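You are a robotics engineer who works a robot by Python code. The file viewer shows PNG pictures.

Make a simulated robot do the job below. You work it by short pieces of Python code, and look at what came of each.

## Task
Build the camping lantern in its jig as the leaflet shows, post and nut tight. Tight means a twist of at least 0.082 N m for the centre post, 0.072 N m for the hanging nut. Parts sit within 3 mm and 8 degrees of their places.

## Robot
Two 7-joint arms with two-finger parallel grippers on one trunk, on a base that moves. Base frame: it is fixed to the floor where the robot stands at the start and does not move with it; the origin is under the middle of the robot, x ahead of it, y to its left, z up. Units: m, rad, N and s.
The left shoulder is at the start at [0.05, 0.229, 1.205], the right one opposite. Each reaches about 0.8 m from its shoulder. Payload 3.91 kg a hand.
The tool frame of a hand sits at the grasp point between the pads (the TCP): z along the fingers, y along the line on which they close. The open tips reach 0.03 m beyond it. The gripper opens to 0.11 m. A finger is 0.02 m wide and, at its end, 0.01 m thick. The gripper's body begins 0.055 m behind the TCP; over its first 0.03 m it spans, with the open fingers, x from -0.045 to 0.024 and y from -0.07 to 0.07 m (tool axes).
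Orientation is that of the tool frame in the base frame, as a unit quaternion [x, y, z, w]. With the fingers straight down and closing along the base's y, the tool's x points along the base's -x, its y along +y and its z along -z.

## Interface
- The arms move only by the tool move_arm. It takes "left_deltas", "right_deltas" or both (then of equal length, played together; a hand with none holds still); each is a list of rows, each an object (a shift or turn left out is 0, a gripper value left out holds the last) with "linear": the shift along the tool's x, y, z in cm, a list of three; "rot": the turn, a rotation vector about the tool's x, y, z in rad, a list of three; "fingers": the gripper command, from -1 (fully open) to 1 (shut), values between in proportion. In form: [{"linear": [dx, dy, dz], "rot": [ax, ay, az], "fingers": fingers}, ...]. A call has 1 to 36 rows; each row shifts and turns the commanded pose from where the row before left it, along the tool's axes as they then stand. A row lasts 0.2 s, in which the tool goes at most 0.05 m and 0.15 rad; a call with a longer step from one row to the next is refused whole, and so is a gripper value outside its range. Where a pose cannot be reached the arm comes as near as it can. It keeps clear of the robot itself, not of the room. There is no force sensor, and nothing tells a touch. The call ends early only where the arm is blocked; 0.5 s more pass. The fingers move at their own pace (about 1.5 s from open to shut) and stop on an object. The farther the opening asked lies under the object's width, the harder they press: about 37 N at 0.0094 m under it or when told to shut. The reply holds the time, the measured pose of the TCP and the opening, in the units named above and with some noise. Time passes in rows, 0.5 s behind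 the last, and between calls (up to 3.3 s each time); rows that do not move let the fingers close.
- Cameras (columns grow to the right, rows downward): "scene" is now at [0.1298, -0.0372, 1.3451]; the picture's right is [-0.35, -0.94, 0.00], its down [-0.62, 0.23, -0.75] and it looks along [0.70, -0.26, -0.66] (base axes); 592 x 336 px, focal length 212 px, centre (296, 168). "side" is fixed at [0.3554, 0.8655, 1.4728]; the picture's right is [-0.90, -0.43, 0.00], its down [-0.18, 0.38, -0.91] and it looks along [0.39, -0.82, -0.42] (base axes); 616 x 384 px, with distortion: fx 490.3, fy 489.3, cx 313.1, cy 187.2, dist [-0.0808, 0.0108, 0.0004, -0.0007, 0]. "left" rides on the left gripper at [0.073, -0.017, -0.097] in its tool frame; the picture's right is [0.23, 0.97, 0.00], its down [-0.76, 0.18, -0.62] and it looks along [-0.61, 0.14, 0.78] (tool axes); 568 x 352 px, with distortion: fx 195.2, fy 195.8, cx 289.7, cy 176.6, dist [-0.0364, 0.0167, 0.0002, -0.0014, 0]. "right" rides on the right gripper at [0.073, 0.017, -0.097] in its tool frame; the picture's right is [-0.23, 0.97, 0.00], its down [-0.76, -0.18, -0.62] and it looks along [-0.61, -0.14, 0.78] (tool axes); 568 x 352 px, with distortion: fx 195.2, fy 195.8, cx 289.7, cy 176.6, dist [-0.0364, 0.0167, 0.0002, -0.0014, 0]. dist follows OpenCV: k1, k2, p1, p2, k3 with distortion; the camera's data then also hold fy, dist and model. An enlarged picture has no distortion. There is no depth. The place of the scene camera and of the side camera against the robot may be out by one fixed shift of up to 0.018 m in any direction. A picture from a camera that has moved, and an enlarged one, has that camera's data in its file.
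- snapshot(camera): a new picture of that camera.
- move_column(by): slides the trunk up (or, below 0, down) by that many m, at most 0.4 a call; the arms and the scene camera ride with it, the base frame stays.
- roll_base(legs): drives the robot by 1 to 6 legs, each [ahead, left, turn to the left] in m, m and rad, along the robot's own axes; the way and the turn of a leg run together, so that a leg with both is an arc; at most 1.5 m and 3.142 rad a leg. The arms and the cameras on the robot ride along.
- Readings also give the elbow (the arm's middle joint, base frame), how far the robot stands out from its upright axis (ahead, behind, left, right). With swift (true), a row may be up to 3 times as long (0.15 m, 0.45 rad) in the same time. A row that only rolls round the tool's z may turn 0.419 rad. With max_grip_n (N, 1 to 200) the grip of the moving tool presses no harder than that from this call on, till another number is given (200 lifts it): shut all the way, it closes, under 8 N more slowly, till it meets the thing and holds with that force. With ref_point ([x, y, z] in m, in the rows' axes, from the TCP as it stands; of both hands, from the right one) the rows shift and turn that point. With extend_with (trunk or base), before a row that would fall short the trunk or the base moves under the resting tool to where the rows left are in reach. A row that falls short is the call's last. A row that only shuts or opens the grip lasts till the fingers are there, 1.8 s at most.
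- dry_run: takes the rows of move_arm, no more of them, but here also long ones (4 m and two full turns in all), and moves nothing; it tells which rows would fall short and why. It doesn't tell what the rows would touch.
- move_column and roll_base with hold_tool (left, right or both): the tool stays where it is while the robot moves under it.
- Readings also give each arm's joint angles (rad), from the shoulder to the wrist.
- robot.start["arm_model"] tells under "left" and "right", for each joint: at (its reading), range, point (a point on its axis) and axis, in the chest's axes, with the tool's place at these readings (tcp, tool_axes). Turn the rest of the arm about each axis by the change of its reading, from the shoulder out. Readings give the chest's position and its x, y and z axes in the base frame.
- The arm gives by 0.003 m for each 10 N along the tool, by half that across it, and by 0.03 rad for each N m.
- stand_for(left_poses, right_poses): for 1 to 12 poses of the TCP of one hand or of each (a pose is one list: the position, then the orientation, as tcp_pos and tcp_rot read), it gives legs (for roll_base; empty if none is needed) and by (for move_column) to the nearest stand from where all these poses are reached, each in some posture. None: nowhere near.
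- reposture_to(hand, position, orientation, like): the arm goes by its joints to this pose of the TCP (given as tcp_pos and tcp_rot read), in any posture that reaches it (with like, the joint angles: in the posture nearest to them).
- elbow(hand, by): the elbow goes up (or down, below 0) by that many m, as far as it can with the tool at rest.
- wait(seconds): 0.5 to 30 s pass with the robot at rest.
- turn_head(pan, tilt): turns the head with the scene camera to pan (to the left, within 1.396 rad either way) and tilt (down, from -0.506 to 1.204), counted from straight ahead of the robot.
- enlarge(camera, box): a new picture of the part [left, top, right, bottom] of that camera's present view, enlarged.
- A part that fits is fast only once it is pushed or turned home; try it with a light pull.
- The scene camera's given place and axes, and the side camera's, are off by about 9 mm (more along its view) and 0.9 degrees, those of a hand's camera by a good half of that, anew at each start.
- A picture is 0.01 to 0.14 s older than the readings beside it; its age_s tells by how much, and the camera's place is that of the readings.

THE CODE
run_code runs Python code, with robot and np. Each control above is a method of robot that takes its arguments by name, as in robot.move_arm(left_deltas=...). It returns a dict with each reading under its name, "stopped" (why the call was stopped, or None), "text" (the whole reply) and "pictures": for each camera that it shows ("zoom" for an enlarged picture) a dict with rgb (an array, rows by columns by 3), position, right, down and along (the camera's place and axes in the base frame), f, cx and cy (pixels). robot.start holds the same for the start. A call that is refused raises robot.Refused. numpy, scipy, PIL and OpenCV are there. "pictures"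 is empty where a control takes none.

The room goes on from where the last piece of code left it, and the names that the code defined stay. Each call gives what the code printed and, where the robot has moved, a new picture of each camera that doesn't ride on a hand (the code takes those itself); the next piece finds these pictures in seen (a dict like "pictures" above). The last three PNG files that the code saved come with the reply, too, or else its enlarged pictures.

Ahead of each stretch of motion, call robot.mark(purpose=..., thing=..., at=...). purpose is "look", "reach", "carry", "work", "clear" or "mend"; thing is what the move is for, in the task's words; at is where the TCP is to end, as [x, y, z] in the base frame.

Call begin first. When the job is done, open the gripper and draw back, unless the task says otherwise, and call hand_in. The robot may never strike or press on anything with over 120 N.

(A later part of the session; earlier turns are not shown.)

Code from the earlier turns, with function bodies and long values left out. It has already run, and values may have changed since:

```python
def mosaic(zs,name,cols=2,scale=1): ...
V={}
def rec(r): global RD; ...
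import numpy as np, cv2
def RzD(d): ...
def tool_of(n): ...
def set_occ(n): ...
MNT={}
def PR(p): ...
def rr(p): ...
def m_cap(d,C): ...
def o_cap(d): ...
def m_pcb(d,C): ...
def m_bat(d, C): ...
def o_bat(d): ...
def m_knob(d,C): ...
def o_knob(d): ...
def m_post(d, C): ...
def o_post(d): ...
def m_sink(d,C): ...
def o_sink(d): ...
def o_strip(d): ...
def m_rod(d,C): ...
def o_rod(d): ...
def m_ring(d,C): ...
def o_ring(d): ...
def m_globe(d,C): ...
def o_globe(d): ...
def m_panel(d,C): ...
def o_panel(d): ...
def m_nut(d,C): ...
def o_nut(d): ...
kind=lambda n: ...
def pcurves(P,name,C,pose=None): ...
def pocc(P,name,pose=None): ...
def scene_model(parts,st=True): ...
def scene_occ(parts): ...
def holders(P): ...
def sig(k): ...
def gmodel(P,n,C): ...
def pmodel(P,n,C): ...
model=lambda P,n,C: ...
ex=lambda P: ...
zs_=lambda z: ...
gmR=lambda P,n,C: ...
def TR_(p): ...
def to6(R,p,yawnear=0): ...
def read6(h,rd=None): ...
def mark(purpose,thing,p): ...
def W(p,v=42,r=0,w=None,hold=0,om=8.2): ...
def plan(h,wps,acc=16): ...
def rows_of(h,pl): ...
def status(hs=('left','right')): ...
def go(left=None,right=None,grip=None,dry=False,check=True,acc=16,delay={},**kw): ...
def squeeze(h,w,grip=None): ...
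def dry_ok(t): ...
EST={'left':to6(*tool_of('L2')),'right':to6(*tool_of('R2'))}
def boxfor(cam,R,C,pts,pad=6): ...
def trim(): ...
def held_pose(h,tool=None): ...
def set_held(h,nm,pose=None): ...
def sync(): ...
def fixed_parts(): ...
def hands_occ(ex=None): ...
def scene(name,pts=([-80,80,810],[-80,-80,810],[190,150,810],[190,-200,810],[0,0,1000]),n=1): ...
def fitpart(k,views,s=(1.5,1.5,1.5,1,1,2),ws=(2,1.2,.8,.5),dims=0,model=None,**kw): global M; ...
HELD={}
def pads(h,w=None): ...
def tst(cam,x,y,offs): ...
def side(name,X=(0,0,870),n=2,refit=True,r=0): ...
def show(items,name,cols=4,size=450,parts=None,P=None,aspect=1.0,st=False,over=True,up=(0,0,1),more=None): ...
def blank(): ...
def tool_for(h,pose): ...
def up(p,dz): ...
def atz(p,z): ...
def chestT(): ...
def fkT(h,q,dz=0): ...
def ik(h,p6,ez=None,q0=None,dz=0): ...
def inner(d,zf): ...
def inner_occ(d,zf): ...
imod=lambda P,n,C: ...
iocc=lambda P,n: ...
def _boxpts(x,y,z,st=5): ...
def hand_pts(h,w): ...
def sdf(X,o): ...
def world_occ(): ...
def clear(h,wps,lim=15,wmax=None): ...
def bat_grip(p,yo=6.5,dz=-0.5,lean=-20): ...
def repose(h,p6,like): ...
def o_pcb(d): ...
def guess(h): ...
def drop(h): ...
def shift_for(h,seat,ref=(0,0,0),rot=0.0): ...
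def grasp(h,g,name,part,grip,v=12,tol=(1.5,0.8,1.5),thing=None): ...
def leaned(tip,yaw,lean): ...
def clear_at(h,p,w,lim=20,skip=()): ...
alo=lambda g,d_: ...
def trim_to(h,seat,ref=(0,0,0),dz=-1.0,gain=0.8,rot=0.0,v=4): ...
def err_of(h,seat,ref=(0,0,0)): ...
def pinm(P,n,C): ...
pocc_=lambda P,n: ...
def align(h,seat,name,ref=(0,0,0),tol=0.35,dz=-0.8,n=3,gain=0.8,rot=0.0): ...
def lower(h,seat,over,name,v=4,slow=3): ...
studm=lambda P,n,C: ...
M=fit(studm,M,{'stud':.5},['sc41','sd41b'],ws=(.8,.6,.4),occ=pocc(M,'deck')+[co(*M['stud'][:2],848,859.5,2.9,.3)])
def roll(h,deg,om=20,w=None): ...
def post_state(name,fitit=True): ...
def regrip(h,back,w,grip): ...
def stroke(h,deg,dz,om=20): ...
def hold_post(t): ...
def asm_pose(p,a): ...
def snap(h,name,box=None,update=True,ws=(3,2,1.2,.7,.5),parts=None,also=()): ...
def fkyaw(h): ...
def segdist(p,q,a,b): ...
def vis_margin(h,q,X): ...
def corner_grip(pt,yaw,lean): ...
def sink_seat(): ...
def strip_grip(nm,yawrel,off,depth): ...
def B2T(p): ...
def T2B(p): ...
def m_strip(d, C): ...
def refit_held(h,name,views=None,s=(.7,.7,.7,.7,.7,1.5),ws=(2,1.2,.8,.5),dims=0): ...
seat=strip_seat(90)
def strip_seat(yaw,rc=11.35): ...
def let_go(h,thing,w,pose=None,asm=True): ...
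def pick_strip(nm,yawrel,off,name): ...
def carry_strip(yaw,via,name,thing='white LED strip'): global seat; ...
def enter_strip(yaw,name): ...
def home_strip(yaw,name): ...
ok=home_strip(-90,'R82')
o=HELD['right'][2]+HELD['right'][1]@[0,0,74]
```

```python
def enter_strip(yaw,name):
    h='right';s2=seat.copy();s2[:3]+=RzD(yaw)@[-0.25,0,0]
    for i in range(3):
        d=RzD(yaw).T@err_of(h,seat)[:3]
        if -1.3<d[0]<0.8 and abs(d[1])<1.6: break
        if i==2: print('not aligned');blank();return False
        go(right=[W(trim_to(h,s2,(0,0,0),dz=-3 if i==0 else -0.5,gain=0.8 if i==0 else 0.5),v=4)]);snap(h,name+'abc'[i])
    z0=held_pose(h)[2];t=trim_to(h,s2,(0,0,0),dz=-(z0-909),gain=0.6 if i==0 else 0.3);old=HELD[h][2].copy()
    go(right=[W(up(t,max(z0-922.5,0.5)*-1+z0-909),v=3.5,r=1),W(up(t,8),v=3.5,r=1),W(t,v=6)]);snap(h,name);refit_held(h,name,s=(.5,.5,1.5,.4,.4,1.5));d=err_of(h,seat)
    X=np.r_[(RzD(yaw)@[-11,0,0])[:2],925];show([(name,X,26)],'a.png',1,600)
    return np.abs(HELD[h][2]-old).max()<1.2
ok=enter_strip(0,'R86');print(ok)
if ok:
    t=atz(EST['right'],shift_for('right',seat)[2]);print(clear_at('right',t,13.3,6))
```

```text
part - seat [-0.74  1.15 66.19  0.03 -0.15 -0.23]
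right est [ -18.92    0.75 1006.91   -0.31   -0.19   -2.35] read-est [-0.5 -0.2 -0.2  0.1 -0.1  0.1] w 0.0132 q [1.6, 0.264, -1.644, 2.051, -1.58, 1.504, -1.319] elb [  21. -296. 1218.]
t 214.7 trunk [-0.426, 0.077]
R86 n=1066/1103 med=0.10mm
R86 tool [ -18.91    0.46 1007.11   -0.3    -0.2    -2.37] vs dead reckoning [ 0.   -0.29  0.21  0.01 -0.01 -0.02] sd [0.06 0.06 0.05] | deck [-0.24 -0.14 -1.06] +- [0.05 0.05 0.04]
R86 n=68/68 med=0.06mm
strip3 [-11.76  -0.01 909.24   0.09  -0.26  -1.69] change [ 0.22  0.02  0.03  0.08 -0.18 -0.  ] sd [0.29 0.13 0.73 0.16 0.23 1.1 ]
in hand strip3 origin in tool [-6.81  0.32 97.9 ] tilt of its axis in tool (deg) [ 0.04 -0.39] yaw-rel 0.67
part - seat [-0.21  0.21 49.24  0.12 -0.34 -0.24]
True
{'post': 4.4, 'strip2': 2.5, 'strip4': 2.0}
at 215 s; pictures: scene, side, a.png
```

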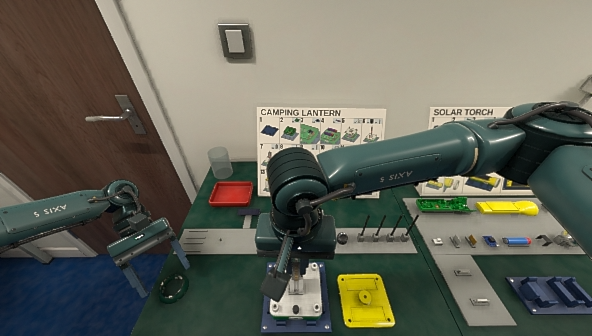

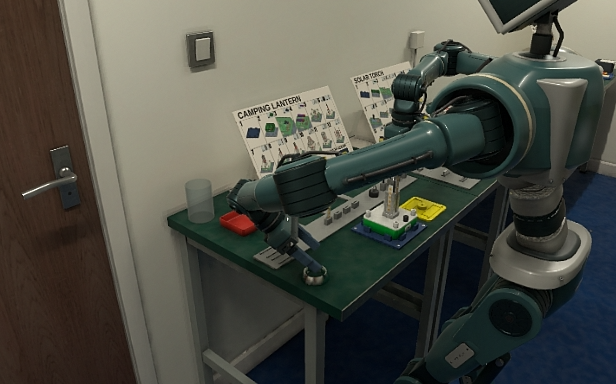

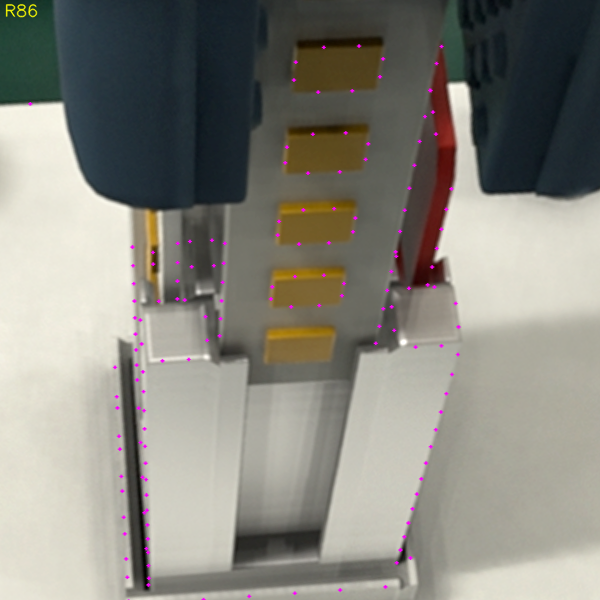

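```python
ok=home_strip(0,'R87')
if ok:
    e=let_go('right','white LED strip',25,strip_seat(0))
    g=strip_grip('strip1',0,6.9,13);g[5]=-0.5;pre=up(g,26)
    wps=[W(e+[-10,1,34,0,0,0],r=14,v=22),W(np.r_[-12,42,1010,0,0,-1],r=30),W(up(pre,26),r=24,w=25),W(pre,v=15)]
    b=clear('right',wps,14)
    if min([v[0] for v in b.values()]+[99])>1.5:
        mark('reach','white LED strip',g);go(right=wps);snap('right','R88');side('sd88',(70,0,880));fitpart('strip1',['R88'],s=(.3,.5,.1,.3,.5,1.5),ws=(1.5,1,.7,.5))
        show([('R87',[-10,0,905],50),('R88','strip1',55),('sd88',[0,0,905],55)],'a.png',3,560)
    else: blank()
else: show([('R87',[-10,0,905],50)],'a.png',1,700)
```

```text
right est [-18.81   0.36 954.88  -0.3   -0.2   -2.37] read-est [ 0.2  0.8  3.1  0.1 -0.3 -0. ] w 0.0132 q [1.517, 0.255, -1.737, 2.028, -1.703, 1.438, -1.318] elb [  23. -293. 1190.]
t 216.2 trunk [-0.426, 0.077]
R87 n=766/789 med=0.11mm
R87 tool [-18.73   0.75 957.53  -0.29  -0.28  -2.38] vs dead reckoning [ 0.08  0.39  2.65  0.01 -0.08 -0.01] sd [0.06 0.05 0.06] | deck [-0.17 -0.06 -1.06] +- [0.05 0.05 0.04]
strip - seat [ 0.11  0.51 -0.34  0.13 -0.42 -0.25]
R87 n=23/23 med=0.12mm
strip3 [-11.44   0.32 859.72   0.06  -0.31  -1.62] change [-0.    0.03  0.06 -0.03  0.03  0.08] sd [0.28 0.23 0.67 0.21 0.28 0.94]
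strip - seat [ 0.1   0.54 -0.28  0.1  -0.39 -0.17]
right est [-18.81   0.36 954.88  -0.3   -0.2   -2.37] read-est [-0.8 -0.4 -1.1  0.1 -0.3 -0. ] w 0.0251 q [1.511, 0.257, -1.744, 2.03, -1.712, 1.435, -1.318] elb [  25. -293. 1187.]
t 216.8 trunk [-0.426, 0.077]
right 10 rows; clearances (mm,row): {'post': (4.7, 4), 'strip2': (5.3, 1), 'strip3': (5.3, 2), 'strip4': (4.8, 1)}
right est [130.34  90.11 933.72   0.04  -1.62  -0.5 ] read-est [ 0.6  0.2  0.6 -0.  -0.1 -0.1] w 0.0251 q [1.459, -0.08, -1.712, 1.206, -1.656, 1.4, -1.834] elb [  22. -188. 1173.]
t 219.2 trunk [-0.426, 0.077]
R88 n=507/517 med=0.08mm
R88 tool [130.19  89.6  933.98  -0.09  -1.57  -0.46] vs dead reckoning [-0.15 -0.51  0.26 -0.13  0.05  0.04] sd [0.05 0.04 0.06] | deck [-0.23 -0.22 -0.98] +- [0.04 0.09 0.05]
sd88 n=686/790 med=0.15mm
sd88 [ 0.04  0.11  0.   -0.12  0.04  0.05]
R88 n=82/82 med=0.09mm
strip1 [139.87  89.98 810.13  -0.03  -1.6   -0.8 ] change [-0.14 -0.05 -0.01 -0.07  0.02  0.38] sd [0.15 0.12 0.1  0.13 0.15 1.1 ]
at 219 s; pictures: scene, side, a.png
```

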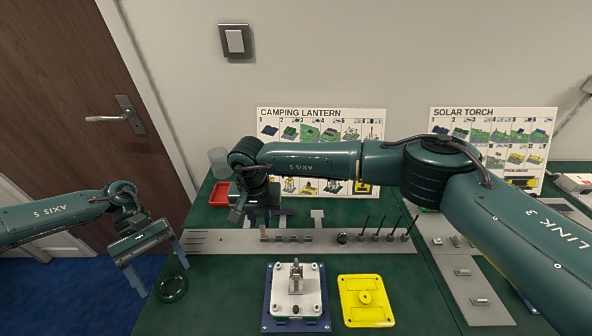

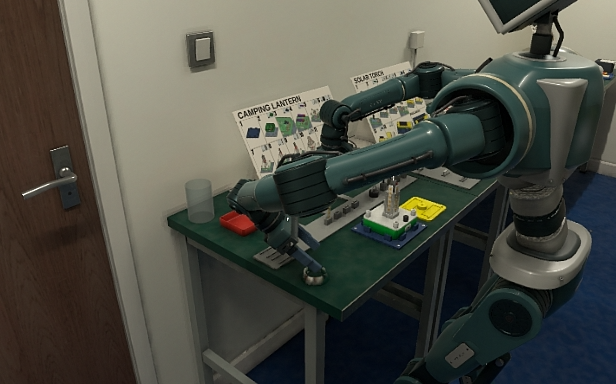

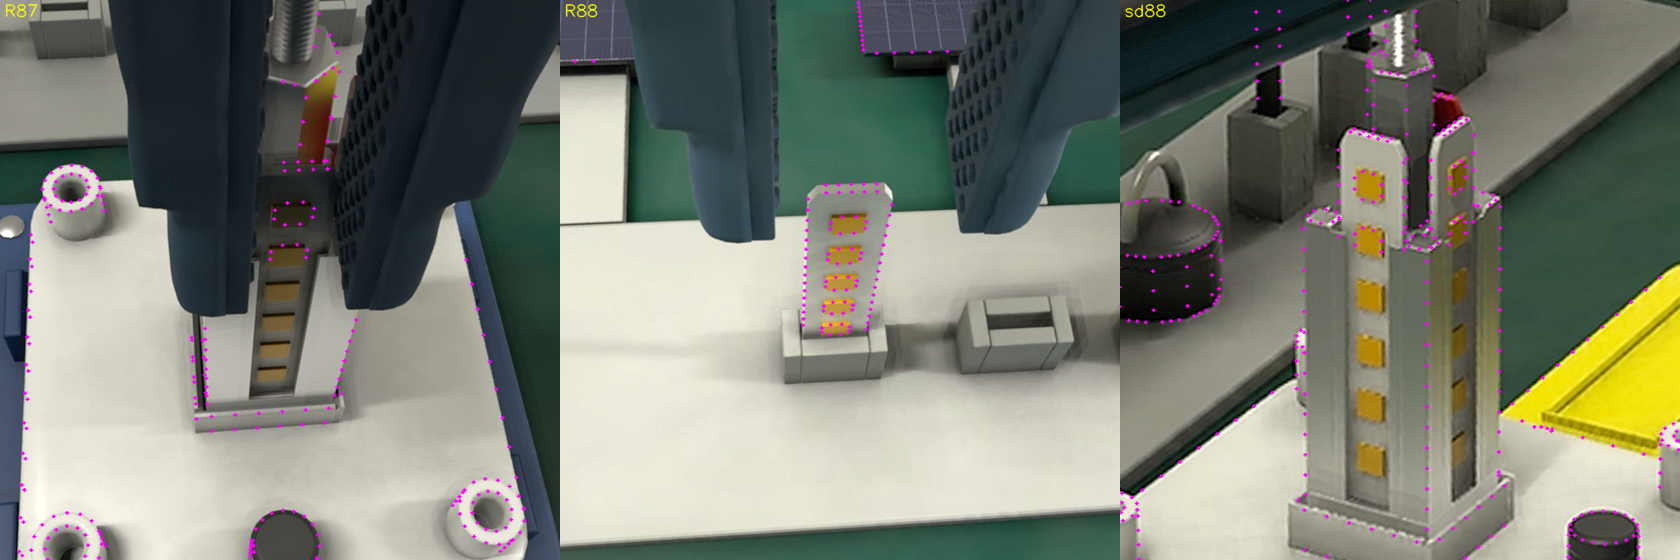

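```python
pick_strip('strip1',0,6.9,'R89')
o=HELD['right'][2]+HELD['right'][1]@[0,0,74]
print('offset at the pads',o.round(2),RD['right_width'])
if RD['right_width']>0.012 and -7.7<o[0]<-6.2:
    nm='strip1';seat=strip_seat(-180);tg=tool_for('right',seat);e=EST['right'].copy();ab=up(tg,66.7);ab[0]+=0.5
    p1=e.copy();p1[:3]+=PR(M[nm])@[0,0,26];p2=atz(p1,ab[2]+2);p2[0]-=20;p2[1]-=16;p2[5]=-75
    wps=[W(p1,v=16,r=8),W(p2,r=60),W(ab+[18,5,6,0,0,12],r=20),W(ab,v=12)]
    b=clear('right',wps,15);b.pop('held-holders',0)
    if min([v[0] for v in b.values()]+[99])>3:
        mark('carry','white LED strip',tg)
        if go(right=wps):
            snap('right','R90');fitpart('sink',['R90'],s=(.4,.4,.05,.15,.15,.5),ws=(1.2,.8,.5))
            refit_held('right','R90',s=(.5,.5,.2,.4,.4,1.5));seat=strip_seat(-180);err_of('right',seat)
            show([('R90',[11,0,930],26)],'a.png',1,700)
```

```text
right est [130.24  90.49 907.71  -0.05  -1.59  -0.46] read-est [ 0.6 -0.7 -1.1  0.  -0.1 -0.1] w 0.0251 q [1.415, -0.096, -1.742, 1.169, -1.682, 1.36, -1.845] elb [  21. -185. 1159.]
t 220.2 trunk [-0.426, 0.077]
R89 n=430/437 med=0.07mm
R89 tool [130.45  90.61 908.14  -0.06  -1.56  -0.48] vs dead reckoning [ 0.21  0.12  0.43 -0.01  0.03 -0.02] sd [0.04 0.04 0.06] | deck [-0.16 -0.39 -0.85] +- [0.06 0.11 0.07]
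tip error in tool axes [-0.21  0.12 -0.42]
right width 0.0132 t 221.3
in hand strip1 origin in tool [-6.75 -0.46 98.23] tilt of its axis in tool (deg) [ 0.04 -0.03] yaw-rel -0.32
R89g n=351/357 med=0.07mm
R89g tool [130.47  90.95 908.06  -0.06  -1.65  -0.51] vs dead reckoning [ 0.02  0.34 -0.08  0.   -0.09 -0.03] sd [0.06 0.07 0.08] | deck [-0.18 -0.39 -0.83] +- [0.06 0.14 0.08]
R89g n=63/63 med=0.07mm
strip1 [139.9   90.21 810.06  -0.44  -1.63  -0.34] change [-0.13 -0.11 -0.   -0.41  0.06  0.49] sd [0.15 0.15 0.1  0.18 0.15 1.14]
in hand strip1 origin in tool [-6.62 -0.58 98.23] tilt of its axis in tool (deg) [-0.02  0.38] yaw-rel 0.17
offset at the pads [-6.64 -0.09 24.24] 0.0132
right 25 rows; clearances (mm,row): {'held-holders': (-5.0, 1), 'held-tray': (10.3, 1), 'held-strip4': (5.7, 25), 'held-post': (4.3, 25), 'held-sink': (6.5, 25), 'held-strip2': (5.6, 25)}
right est [  18.54   -0.99 1024.89   -0.42    0.11 -181.38] read-est [ 0.2  0.4 -2.   0.1 -0.  -0.4] w 0.0131 q [1.604, 0.278, -1.593, 1.934, -1.545, 1.553, 1.681] elb [  23. -299. 1223.]
t 226.7 trunk [-0.426, 0.077]
R90 n=740/771 med=0.14mm
R90 tool [  19.03   -1.07 1023.66   -0.17    0.   -181.73] vs dead reckoning [ 0.49 -0.08 -1.24  0.25 -0.11 -0.35] sd [0.16 0.08 0.06] | deck [-0.31 -0.34 -0.99] +- [0.07 0.06 0.05]
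R90 n=65/68 med=0.08mm
sink [ -0.32  -0.65 848.39   0.03   0.05  -1.33] change [-0.07  0.04  0.    0.07 -0.03  0.03] sd [0.19 0.09 0.05 0.09 0.13 0.2 ]
R90 n=76/76 med=0.04mm
strip1 [  12.27   -0.54  925.43    0.28    0.16 -181.5 ] change [-0.16  0.04  0.01  0.07  0.18  0.06] sd [0.14 0.1  0.19 0.13 0.13 1.05]
in hand strip1 origin in tool [-6.78 -0.61 98.22] tilt of its axis in tool (deg) [0.17 0.44] yaw-rel 0.23
part - seat [ 1.24  0.38 65.46  0.25  0.11 -0.17]
at 227 s; pictures: scene, side, a.png
```

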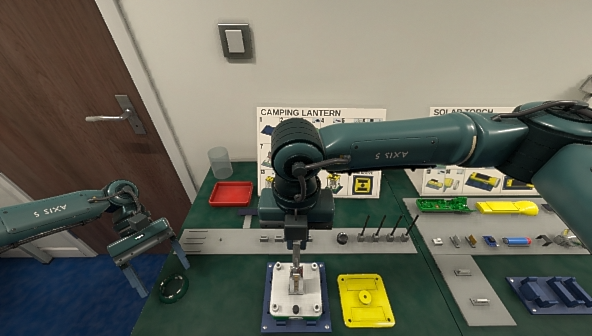

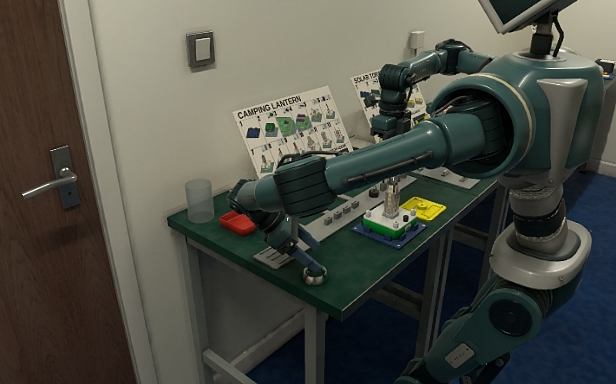

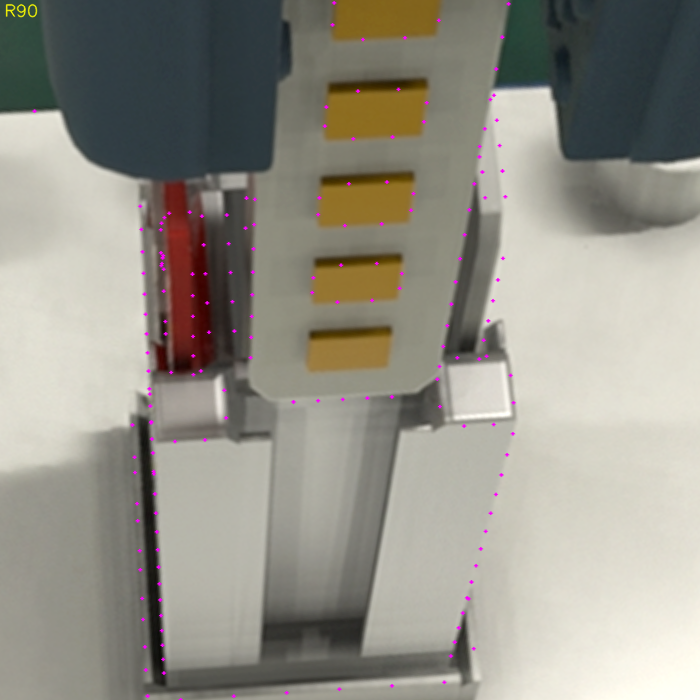

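```python
ok=enter_strip(-180,'R91');print(ok)
if ok:
    t=atz(EST['right'],shift_for('right',seat)[2]);cl=clear_at('right',t,13.3,6);print(cl)
    if min(cl.values())>0.8:
        ok=home_strip(-180,'R92');print(ok)
        show([('R91',[11,0,925],26),('R92',[10,0,905],50)],'a.png',2,600)
```

```text
part - seat [ 1.24  0.38 65.46  0.25  0.11 -0.17]
right est [  18.44   -1.29 1007.22   -0.17    0.   -181.73] read-est [-1.1  0.4  1.  -0.1  0.1  0.1] w 0.0131 q [1.578, 0.279, -1.62, 1.939, -1.58, 1.531, 1.681] elb [  23. -299. 1212.]
t 227.7 trunk [-0.426, 0.077]
R91 n=720/751 med=0.13mm
R91 tool [  17.59   -1.64 1007.88   -0.2     0.02 -181.62] vs dead reckoning [-0.85 -0.35  0.65 -0.03  0.02  0.11] sd [0.13 0.07 0.05] | deck [-0.36 -0.27 -1.  ] +- [0.06 0.06 0.05]
R91 n=69/69 med=0.05mm
strip1 [  10.94   -1.24  909.93    0.23    0.21 -181.47] change [ 0.14 -0.06  0.27 -0.02  0.03 -0.08] sd [0.28 0.12 0.74 0.15 0.23 1.09]
in hand strip1 origin in tool [-6.63 -0.55 97.95] tilt of its axis in tool (deg) [0.2  0.42] yaw-rel 0.15
part - seat [-0.09 -0.32 49.96  0.2   0.16 -0.14]
True
{'post': 3.6, 'strip2': 0.8, 'strip4': 0.9}
at 228 s; pictures: scene, side, a.png
```

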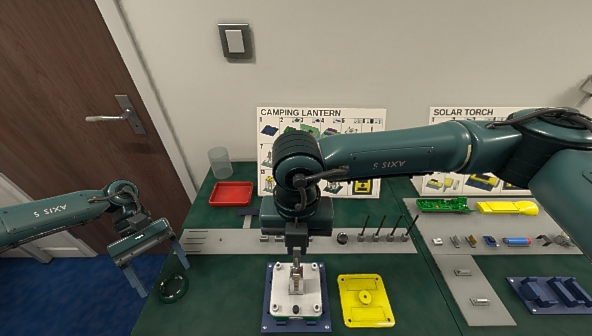

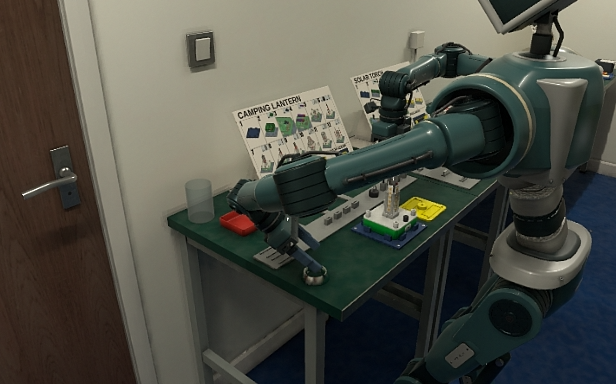

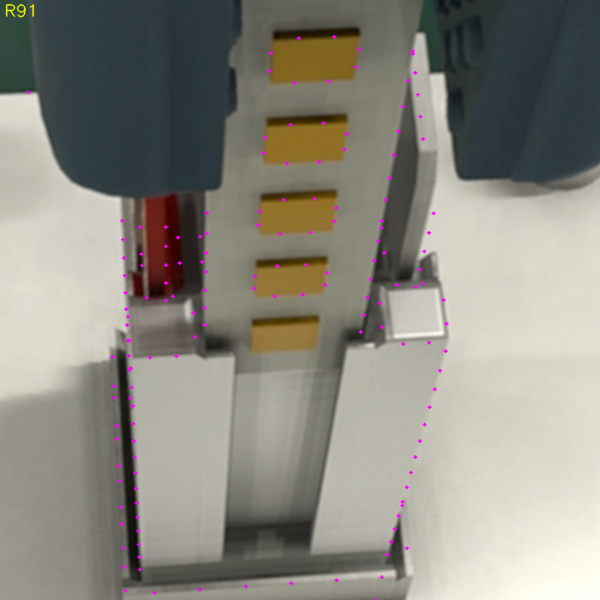

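```python
seat[0]+=1.0
ok=home_strip(-180,'R92');print(ok)
snap('left','L92',box=(20,0,540,300))
fitpart('ring',['L92'],s=(2,2,.1,.1,.1,0.01),ws=(3,2,1,.6));print(M['d_ring'])
show([('R92',[10,0,905],50),('L92','ring',70)],'a.png',2,700)
```

```text
right est [  18.14   -1.48  954.92   -0.2     0.02 -181.62] read-est [-0.7  1.1  2.9  0.1  0.1  0. ] w 0.0131 q [1.492, 0.271, -1.698, 1.913, -1.691, 1.459, 1.676] elb [  22. -296. 1187.]
t 229.4 trunk [-0.426, 0.077]
R92 n=656/676 med=0.12mm
R92 tool [  18.36   -0.39  957.83   -0.08   -0.04 -181.59] vs dead reckoning [ 0.23  1.09  2.91  0.11 -0.06  0.03] sd [0.09 0.06 0.05] | deck [-0.33 -0.26 -0.98] +- [0.06 0.05 0.04]
strip - seat [-0.21  1.12 -0.1   0.31  0.09 -0.11]
R92 n=25/25 med=0.04mm
strip1 [  11.73    0.15  859.81    0.36    0.16 -181.4 ] change [-0.09 -0.05 -0.07  0.02  0.02  0.04] sd [0.28 0.22 0.67 0.2  0.28 0.91]
strip - seat [-0.3   1.07 -0.17  0.33  0.11 -0.07]
True
L92 n=141/162 med=0.07mm
L92 tool [ 26.92 304.86 878.07 -29.67  33.62  41.53] vs dead reckoning [ 2.18 -0.53 -0.61  0.44  0.18 -0.47] sd [0.06 0.06 0.16] | deck [-0.33 -0.26 -0.98] +- [0.5 0.5 0.3]
L92 n=103/120 med=0.09mm
ring [ 14.23 295.93 804.57  -0.     0.     0.  ] change [ 0.  0.  0. -0.  0.  0.] sd [0.05 0.05 0.09 0.1  0.1  0.01]
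[24.0155 25.9343 33.271  18.2784]
at 229 s; pictures: scene, side, a.png
```

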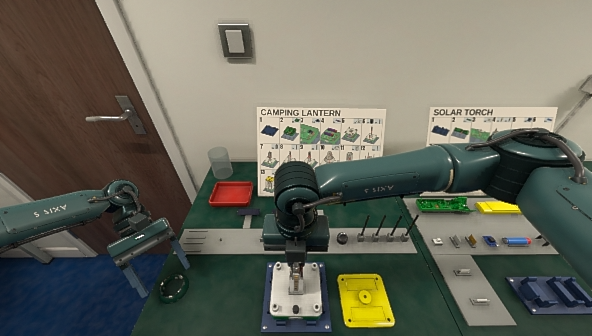

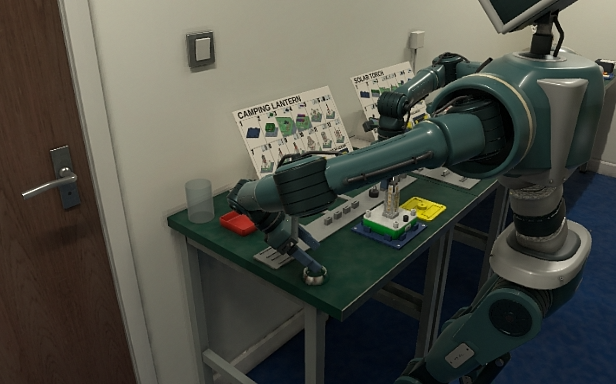

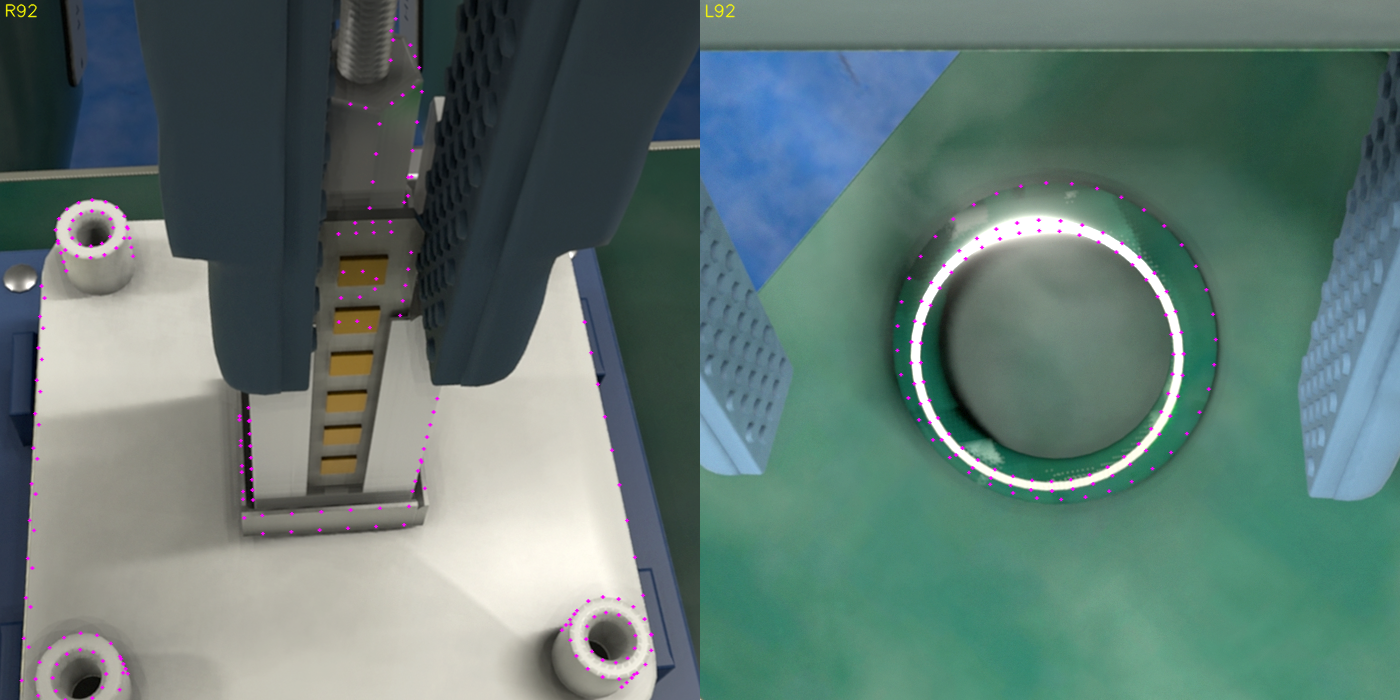

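```python
print([M['rod%d'%i].round(2) for i in(1,2,3,4)],M['d_rod'],M['d_deck'],M['d_cap'],M['d_globe'],M['globe'])
def rod_grip(nm,yaw,depth=20):
    p=M[nm];return np.r_[p[:3]+PR(p)@[0,0,M['d_rod'][1]-depth+30],p[3],p[4],yaw]
e=let_go('right','white LED strip',25,strip_seat(-180))
g=rod_grip('rod1',-181);pre=up(g,36)
wps=[W(e+[14,0,32,0,0,0],r=14,v=22),W(np.r_[60,-50,1000,0,0,-181],r=35),W(up(pre,18),r=18,w=20),W(pre,v=15)]
b=clear('right',wps,14)
if min([v[0] for v in b.values()]+[99])>1.5:
    mark('clear','white LED strip',pre);go(right=wps);snap('right','R93');side('sd93',(0,0,880));scene('sc93')
    for k_ in('strip1','strip2','strip3','strip4'): fitpart(k_,['sd93','sc93'],s=(.4,.4,1,.3,.3,.5),ws=(1.2,.8,.5))
    show([('R93','rod1',70),('sd93',[0,0,905],60),('sc93',[0,0,905],60)],'a.png',3,560)
```

```text
[array([ 140.12, -184.98,  810.15,    1.17,    1.14,    0.  ]), array([ 140.13, -226.98,  810.15,    1.15,    1.12,    0.  ]), array([ 140.2 , -269.  ,  810.15,    1.09,    1.05,    0.  ]), array([ 140.13, -310.96,  810.15,    1.1 ,    1.05,    0.  ])] [  2.6545 113.2147] [ 54.8398   8.9971  43.0266   6.8067   4.1475  13.8578   3.4174  16.1914   9.0558 -46.0185   8.04  ] [54.8616  4.9774 43.0067  3.3691 14.0533  9.9607  3.5573] [ 36.1908 103.4383] [440.2623 285.4702 804.5562   0.       0.       0.    ]
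right est [  18.14   -1.48  954.92   -0.2     0.02 -181.62] read-est [-0.7  1.5 -1.1 -0.1 -0.1  0. ] w 0.0251 q [1.487, 0.272, -1.705, 1.913, -1.7, 1.454, 1.676] elb [  24. -298. 1184.]
t 230.0 trunk [-0.426, 0.077]
right 10 rows; clearances (mm,row): {'post': (10.8, 1), 'sink': (13.7, 1), 'strip1': (5.4, 1), 'strip2': (5.1, 1), 'strip4': (5.2, 1)}
right est [ 142.58 -187.49  969.31    1.17    1.14 -181.  ] read-est [-0.7  1.7 -2.1  0.1 -0.2  0.1] w 0.0199 q [1.522, 0.728, -1.672, 1.702, -1.599, 1.436, 0.986] elb [ -34. -426. 1198.]
t 232.7 trunk [-0.426, 0.077]
R93 n=811/862 med=0.15mm
R93 tool [ 143.14 -187.05  968.05    1.38    0.88 -181.03] vs dead reckoning [ 0.55  0.44 -1.26  0.21 -0.27 -0.03] sd [0.05 0.04 0.06] | deck [-0.37 -0.17 -1.02] +- [0.07 0.09 0.08]
sd93 n=774/805 med=0.13mm
sd93 [ 0.12 -0.07  0.15 -0.09 -0.08  0.07]
sc93 n=915/931 med=0.12mm
sc93 {'cam_sc93': array([-0.7367, -1.732 ,  0.1247, -0.9883,  0.4013, -0.0598])}
sd93 n=16/16 med=0.11mm  sc93 n=15/16 med=0.08mm
strip1 [  11.07   -0.47  859.73   -0.15    0.08 -181.38] change [ 0.09  0.29 -0.24 -0.18  0.03 -0.03] sd [0.3  0.27 0.3  0.22 0.23 0.49]
sd93 n=5/5 med=0.50mm  sc93 n=22/22 med=0.14mm
strip2 [ -0.29 -11.99 859.62  -0.01   0.03  89.1 ] change [-0.03 -0.08 -0.37  0.01 -0.02 -0.09] sd [0.4  0.28 0.35 0.21 0.3  0.45]
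sd93 n=36/36 med=0.14mm  sc93 n=36/36 med=0.15mm
strip3 [-11.68  -0.1  859.88  -0.17   0.05  -1.42] change [-0.04  0.14 -0.12 -0.13 -0.03 -0.04] sd [0.27 0.26 0.22 0.22 0.21 0.46]
sd93 n=36/36 med=0.08mm  sc93 n=22/22 med=0.13mm
strip4 [  0.01  10.78 860.4    0.04  -0.   -91.08] change [-0.14 -0.05  0.42  0.05 -0.09  0.17] sd [0.27 0.27 0.17 0.21 0.23 0.45]
at 233 s; pictures: scene, side, a.png
```

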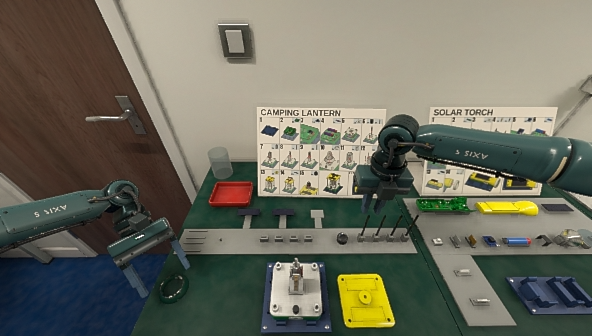

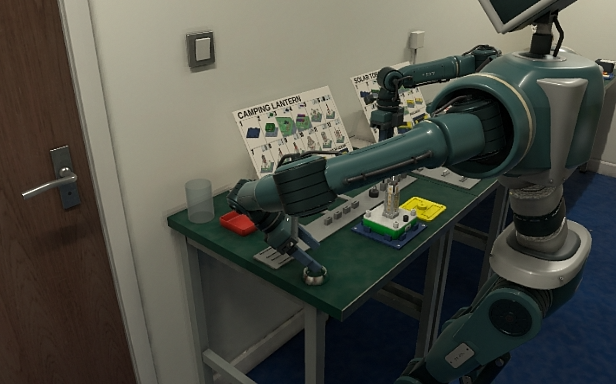

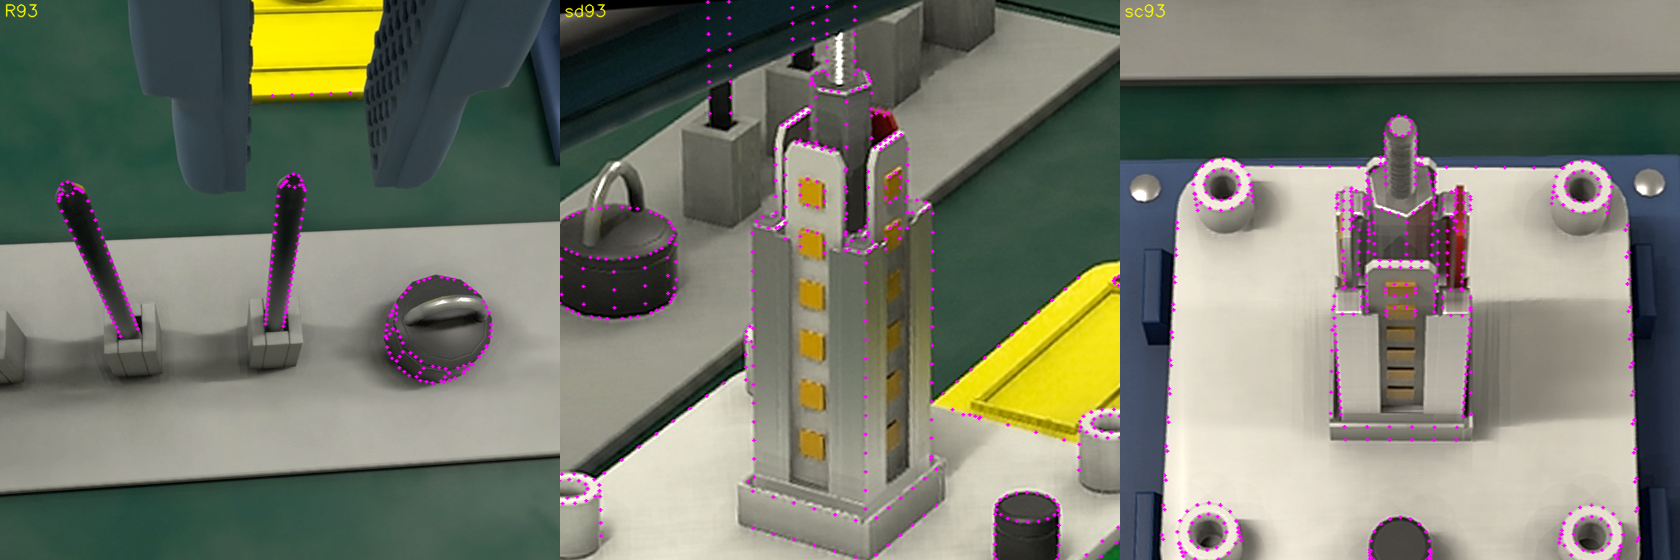

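```python
ims=[]
for bx in ([256,138,322,176],[256,164,322,200],[318,164,390,202]):
    r_=robot.enlarge(camera='scene',box=bx);ims.append(cv2.resize(r_['pictures']['zoom']['rgb'],None,fx=1.6,fy=1.6,interpolation=cv2.INTER_CUBIC))
mosaic(ims,'a.png',2)
print([k for k in V if not k[0] in 'RL' ][:60])
```

```text
['sc0', 'sd0', 'sc1', 'H1', 'H2', 'zs', 'sc2', 'sd2', 'sd2b', 'sd2p', 'sc2p', 'sd3', 'sc3', 'sd5', 'sd6', 'sd10', 'sd11', 'sd13', 'sc16', 'sd17', 'sd19', 'sd20', 'sd21', 'sc22', 'sd22', 'sd24', 'sd25', 'sc26', 'sd26', 'sd29', 'sc31', 'sd31', 'sd33', 'sd34', 'sd35', 'sc36', 'sd36', 'sd38', 'sd40', 'sd41', 'sc41', 'sd41b', 'sd43', 'sd45', 'sd48', 'sd57', 'sc63', 'sd63', 'sd65', 'sd69', 'sd70', 'sc73', 'sd73', 'sc74', 'sc75', 'sd75', 'sd77', 'sd83', 'sd88', 'sd93']
at 233 s; pictures: a.png
```

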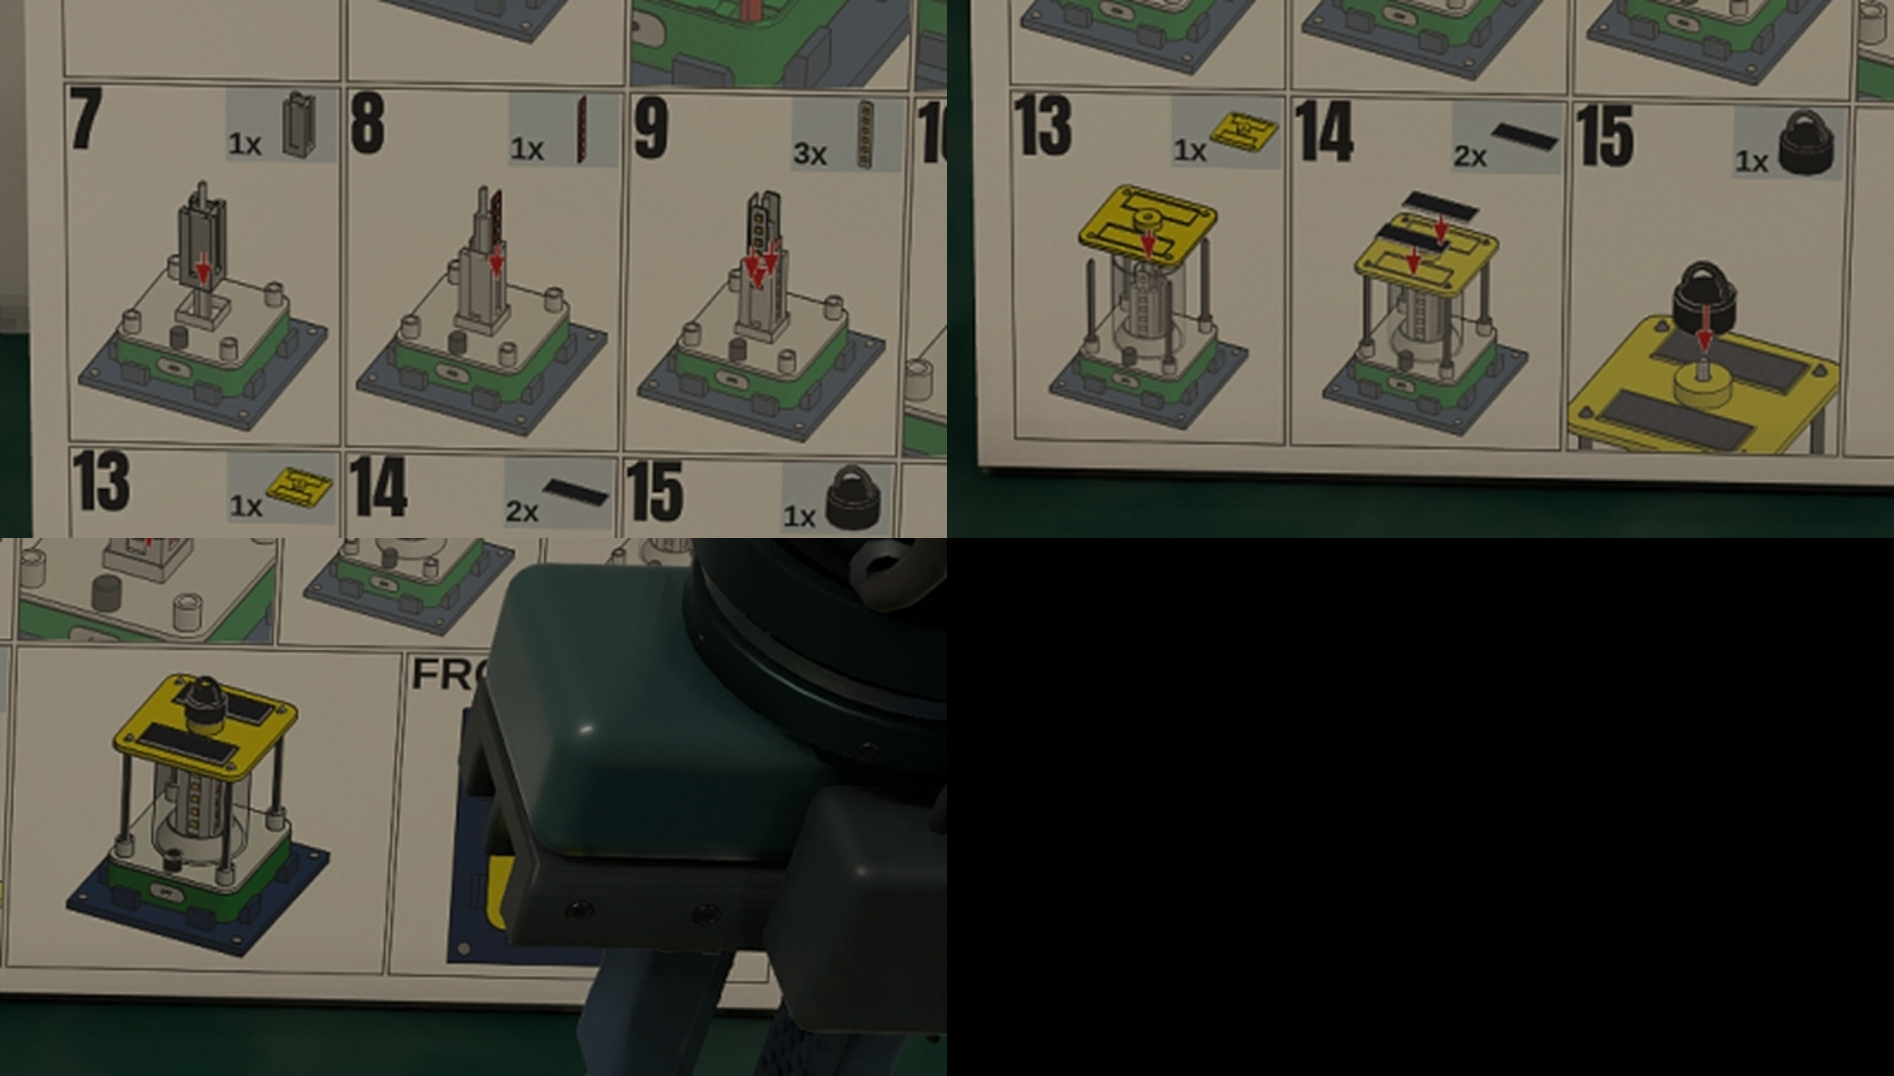

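```python
gr=corner_grip([M['ring'][0],M['ring'][1],805.3],42,-45);print(gr,EST['left'])
gs=corner_grip([-0.3,-0.2,849.4],42,-45)
print(clear_at('left',gs,66.6,25,skip=('ring',)),clear_at('left',gs,76,25,skip=('ring',)))
mark('reach','reflector ring',gr)
go(left=[W(up(gr,6),v=16,r=2),W(gr,v=5)]);snap('left','L94',box=(20,0,540,300));side('sd94',M['ring'][:3]+[0,0,15],refit=False)
print('corner',(EST['left'][:3]+TR_(EST['left'])@[-10,0,30]-M['ring'][:3]).round(2), [(EST['left'][:3]+TR_(EST['left'])@[-10,y_,30]).round(2)[2] for y_ in(40,-40)])
show([('L94','ring',60),('sd94','ring',60)],'a.png',2,700)
```

```text
[ 24.742  305.3952 833.5843 -30.1109  33.4415  42.    ] [ 26.9212 304.86   878.0737 -29.6716  33.6199  41.5343]
{'base': 20.6, 'deck': 1.1, 'bat1': 8.3, 'bat2': 8.2, 'knob': 13.3, 'post': 21.0, 'sink': 13.5, 'strip1': 20.2, 'strip2': 19.6, 'strip3': 20.3, 'strip4': 20.4, 'inner': 12.5} {'base': 17.8, 'deck': 1.1, 'bat1': 8.3, 'bat2': 8.2, 'knob': 14.3, 'post': 21.0, 'sink': 18.2, 'strip1': 22.6, 'strip2': 24.3, 'strip4': 23.3, 'inner': 12.5}
left est [ 24.74 305.4  833.58 -30.11  33.44  42.  ] read-est [-0.9 -0.7  1.  -0.  -0.1  0.1] w 0.08 q [1.122, 1.016, -1.714, 1.363, -1.009, 1.442, -2.25] elb [-119.  476. 1130.]
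t 234.1 trunk [-0.426, 0.077]
L94 n=130/142 med=0.12mm
L94 tool [ 25.03 305.45 834.14 -30.02  33.38  42.06] vs dead reckoning [ 0.28  0.06  0.56  0.09 -0.06  0.06] sd [0.06 0.05 0.16] | deck [-0.37 -0.17 -1.02] +- [0.5 0.5 0.3]
corner [0.31 0.11 1.27] [np.float64(805.88), np.float64(805.79)]
at 234 s; pictures: scene, side, a.png
```

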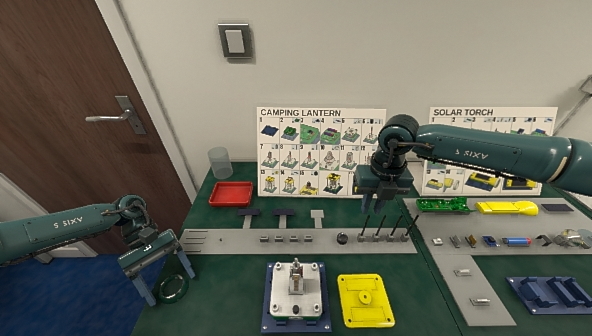

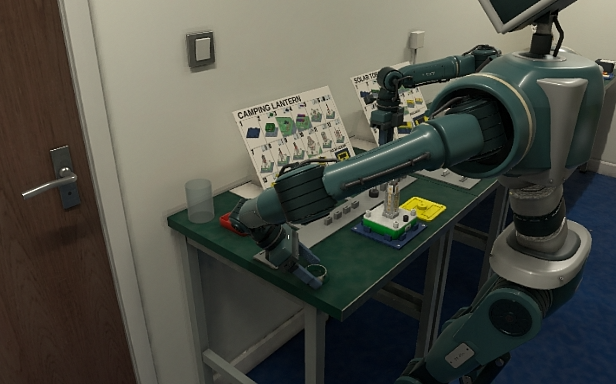

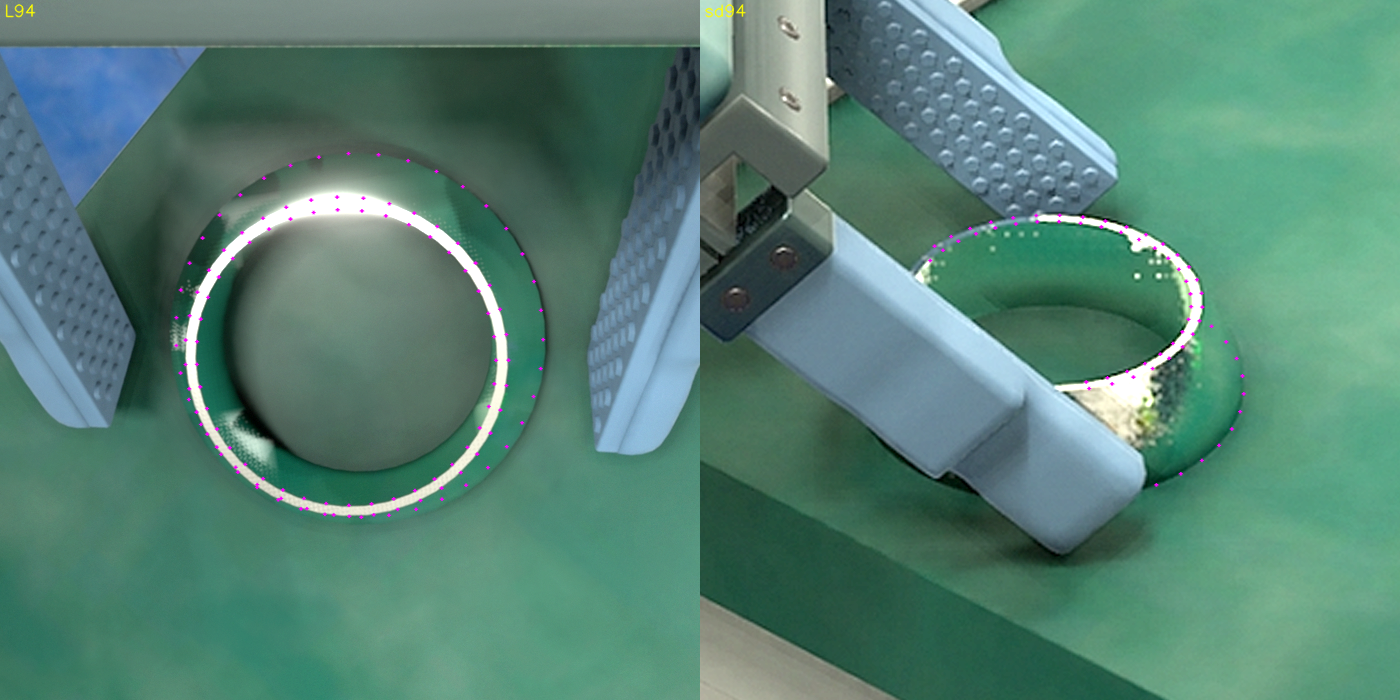

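```python
squeeze('left',0,grip=20)
snap('left','L95',box=(20,0,540,300),parts=[k for k in fixed_parts() if k!='ring'],update=False);EST['left']=V['L94']['tool'].copy()
show([('L95','ring',60)],'a.png',1,600)
print(V['L95']['tool']-V['L94']['tool'])
```

```text
left width 0.0652 t 235.1
L95 n=22/22 med=0.01mm
L95 tool [ 24.81 304.59 834.07 -30.28  33.3   41.9 ] vs dead reckoning [-0.21 -0.87 -0.07 -0.26 -0.08 -0.16] sd [0.29 1.5  0.39] | deck [-0.37 -0.17 -1.02] +- [0.5 0.5 0.3]
[-0.2148 -0.8651 -0.0731 -0.257  -0.0802 -0.1627]
at 235 s; pictures: scene, side, a.png
```

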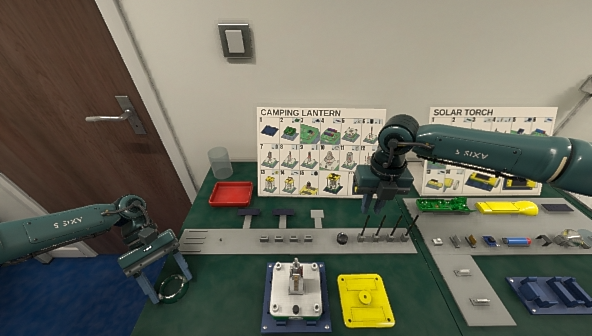

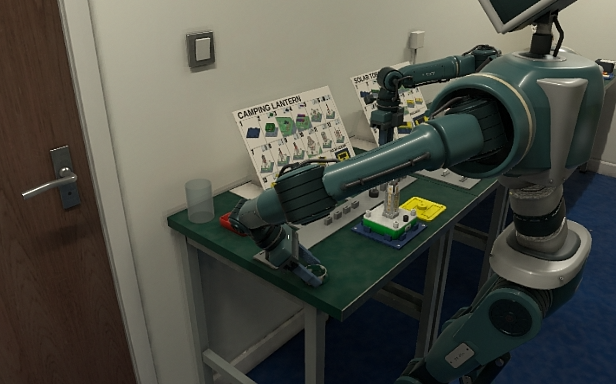

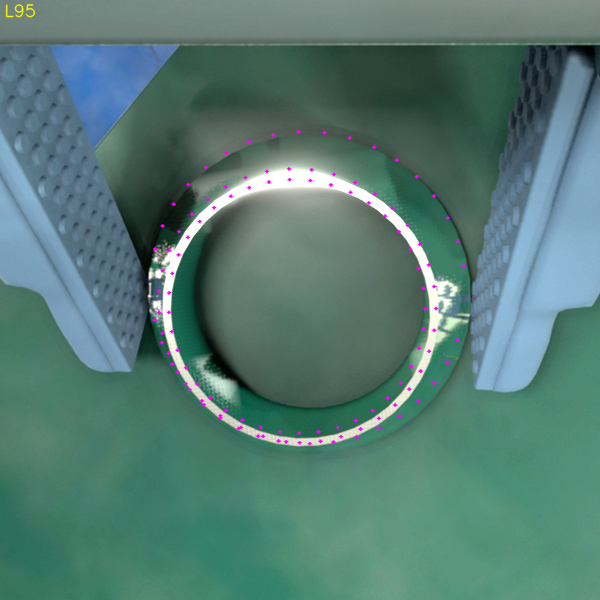

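```python
v_=V['L95'];v_['R'],v_['C']=V['L94']['R'].copy(),V['L94']['C'].copy()
fitpart('ring',['L95'],s=(1.5,1.5,.1,.3,.3,.01));set_held('left','ring')
mark('carry','reflector ring',gs)
go(left=[W(up(EST['left'],15),v=7)]);snap('left','L96',box=(20,0,540,300),update=False);v_=V['L96'];Rt_=TR_(EST['left']);v_['R']=Rt_@MNT['left'][0];v_['C']=EST['left'][:3]+Rt_@MNT['left'][1];set_occ('L96')
refit_held('left','L96',s=(1,1,1,2,2,.01));side('sd96',M['ring'][:3],refit=False)
show([('L96','ring',60),('sd96','ring',60)],'a.png',2,600)
```

```text
L95 n=105/116 med=0.11mm
ring [ 14.26 295.95 804.59   0.03   0.04  -0.  ] change [ 0.02  0.02  0.02  0.03  0.04 -0.  ] sd [0.06 0.07 0.09 0.24 0.2  0.01]
in hand ring origin in tool [-10.69   0.12  31.07] tilt of its axis in tool (deg) [40.43  0.02] yaw-rel -42.06
left est [ 25.03 305.45 849.14 -30.02  33.38  42.06] read-est [-1.3  0.8 -1.1 -0.4  0.1 -0.2] w 0.0652 q [1.14, 1.04, -1.702, 1.396, -1.005, 1.461, -2.231] elb [-118.  484. 1135.]
t 236.8 trunk [-0.426, 0.077]
L96 n=26/26 med=0.02mm
L96 tool [ 24.59 305.3  847.85 -30.31  33.36  41.9 ] vs dead reckoning [-0.44 -0.16 -1.29 -0.28 -0.02 -0.16] sd [0.32 1.5  0.39] | deck [-0.37 -0.17 -1.02] +- [0.5 0.5 0.3]
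L96 n=105/116 med=0.12mm
ring [ 14.23 296.22 819.94   1.32   0.51  -0.  ] change [-0.03  0.27  0.35  1.29  0.47 -0.  ] sd [0.08 0.08 0.17 0.36 0.28 0.01]
in hand ring origin in tool [-10.55   0.34  30.72] tilt of its axis in tool (deg) [40.79 -1.26] yaw-rel -42.06
at 237 s; pictures: scene, side, a.png
```

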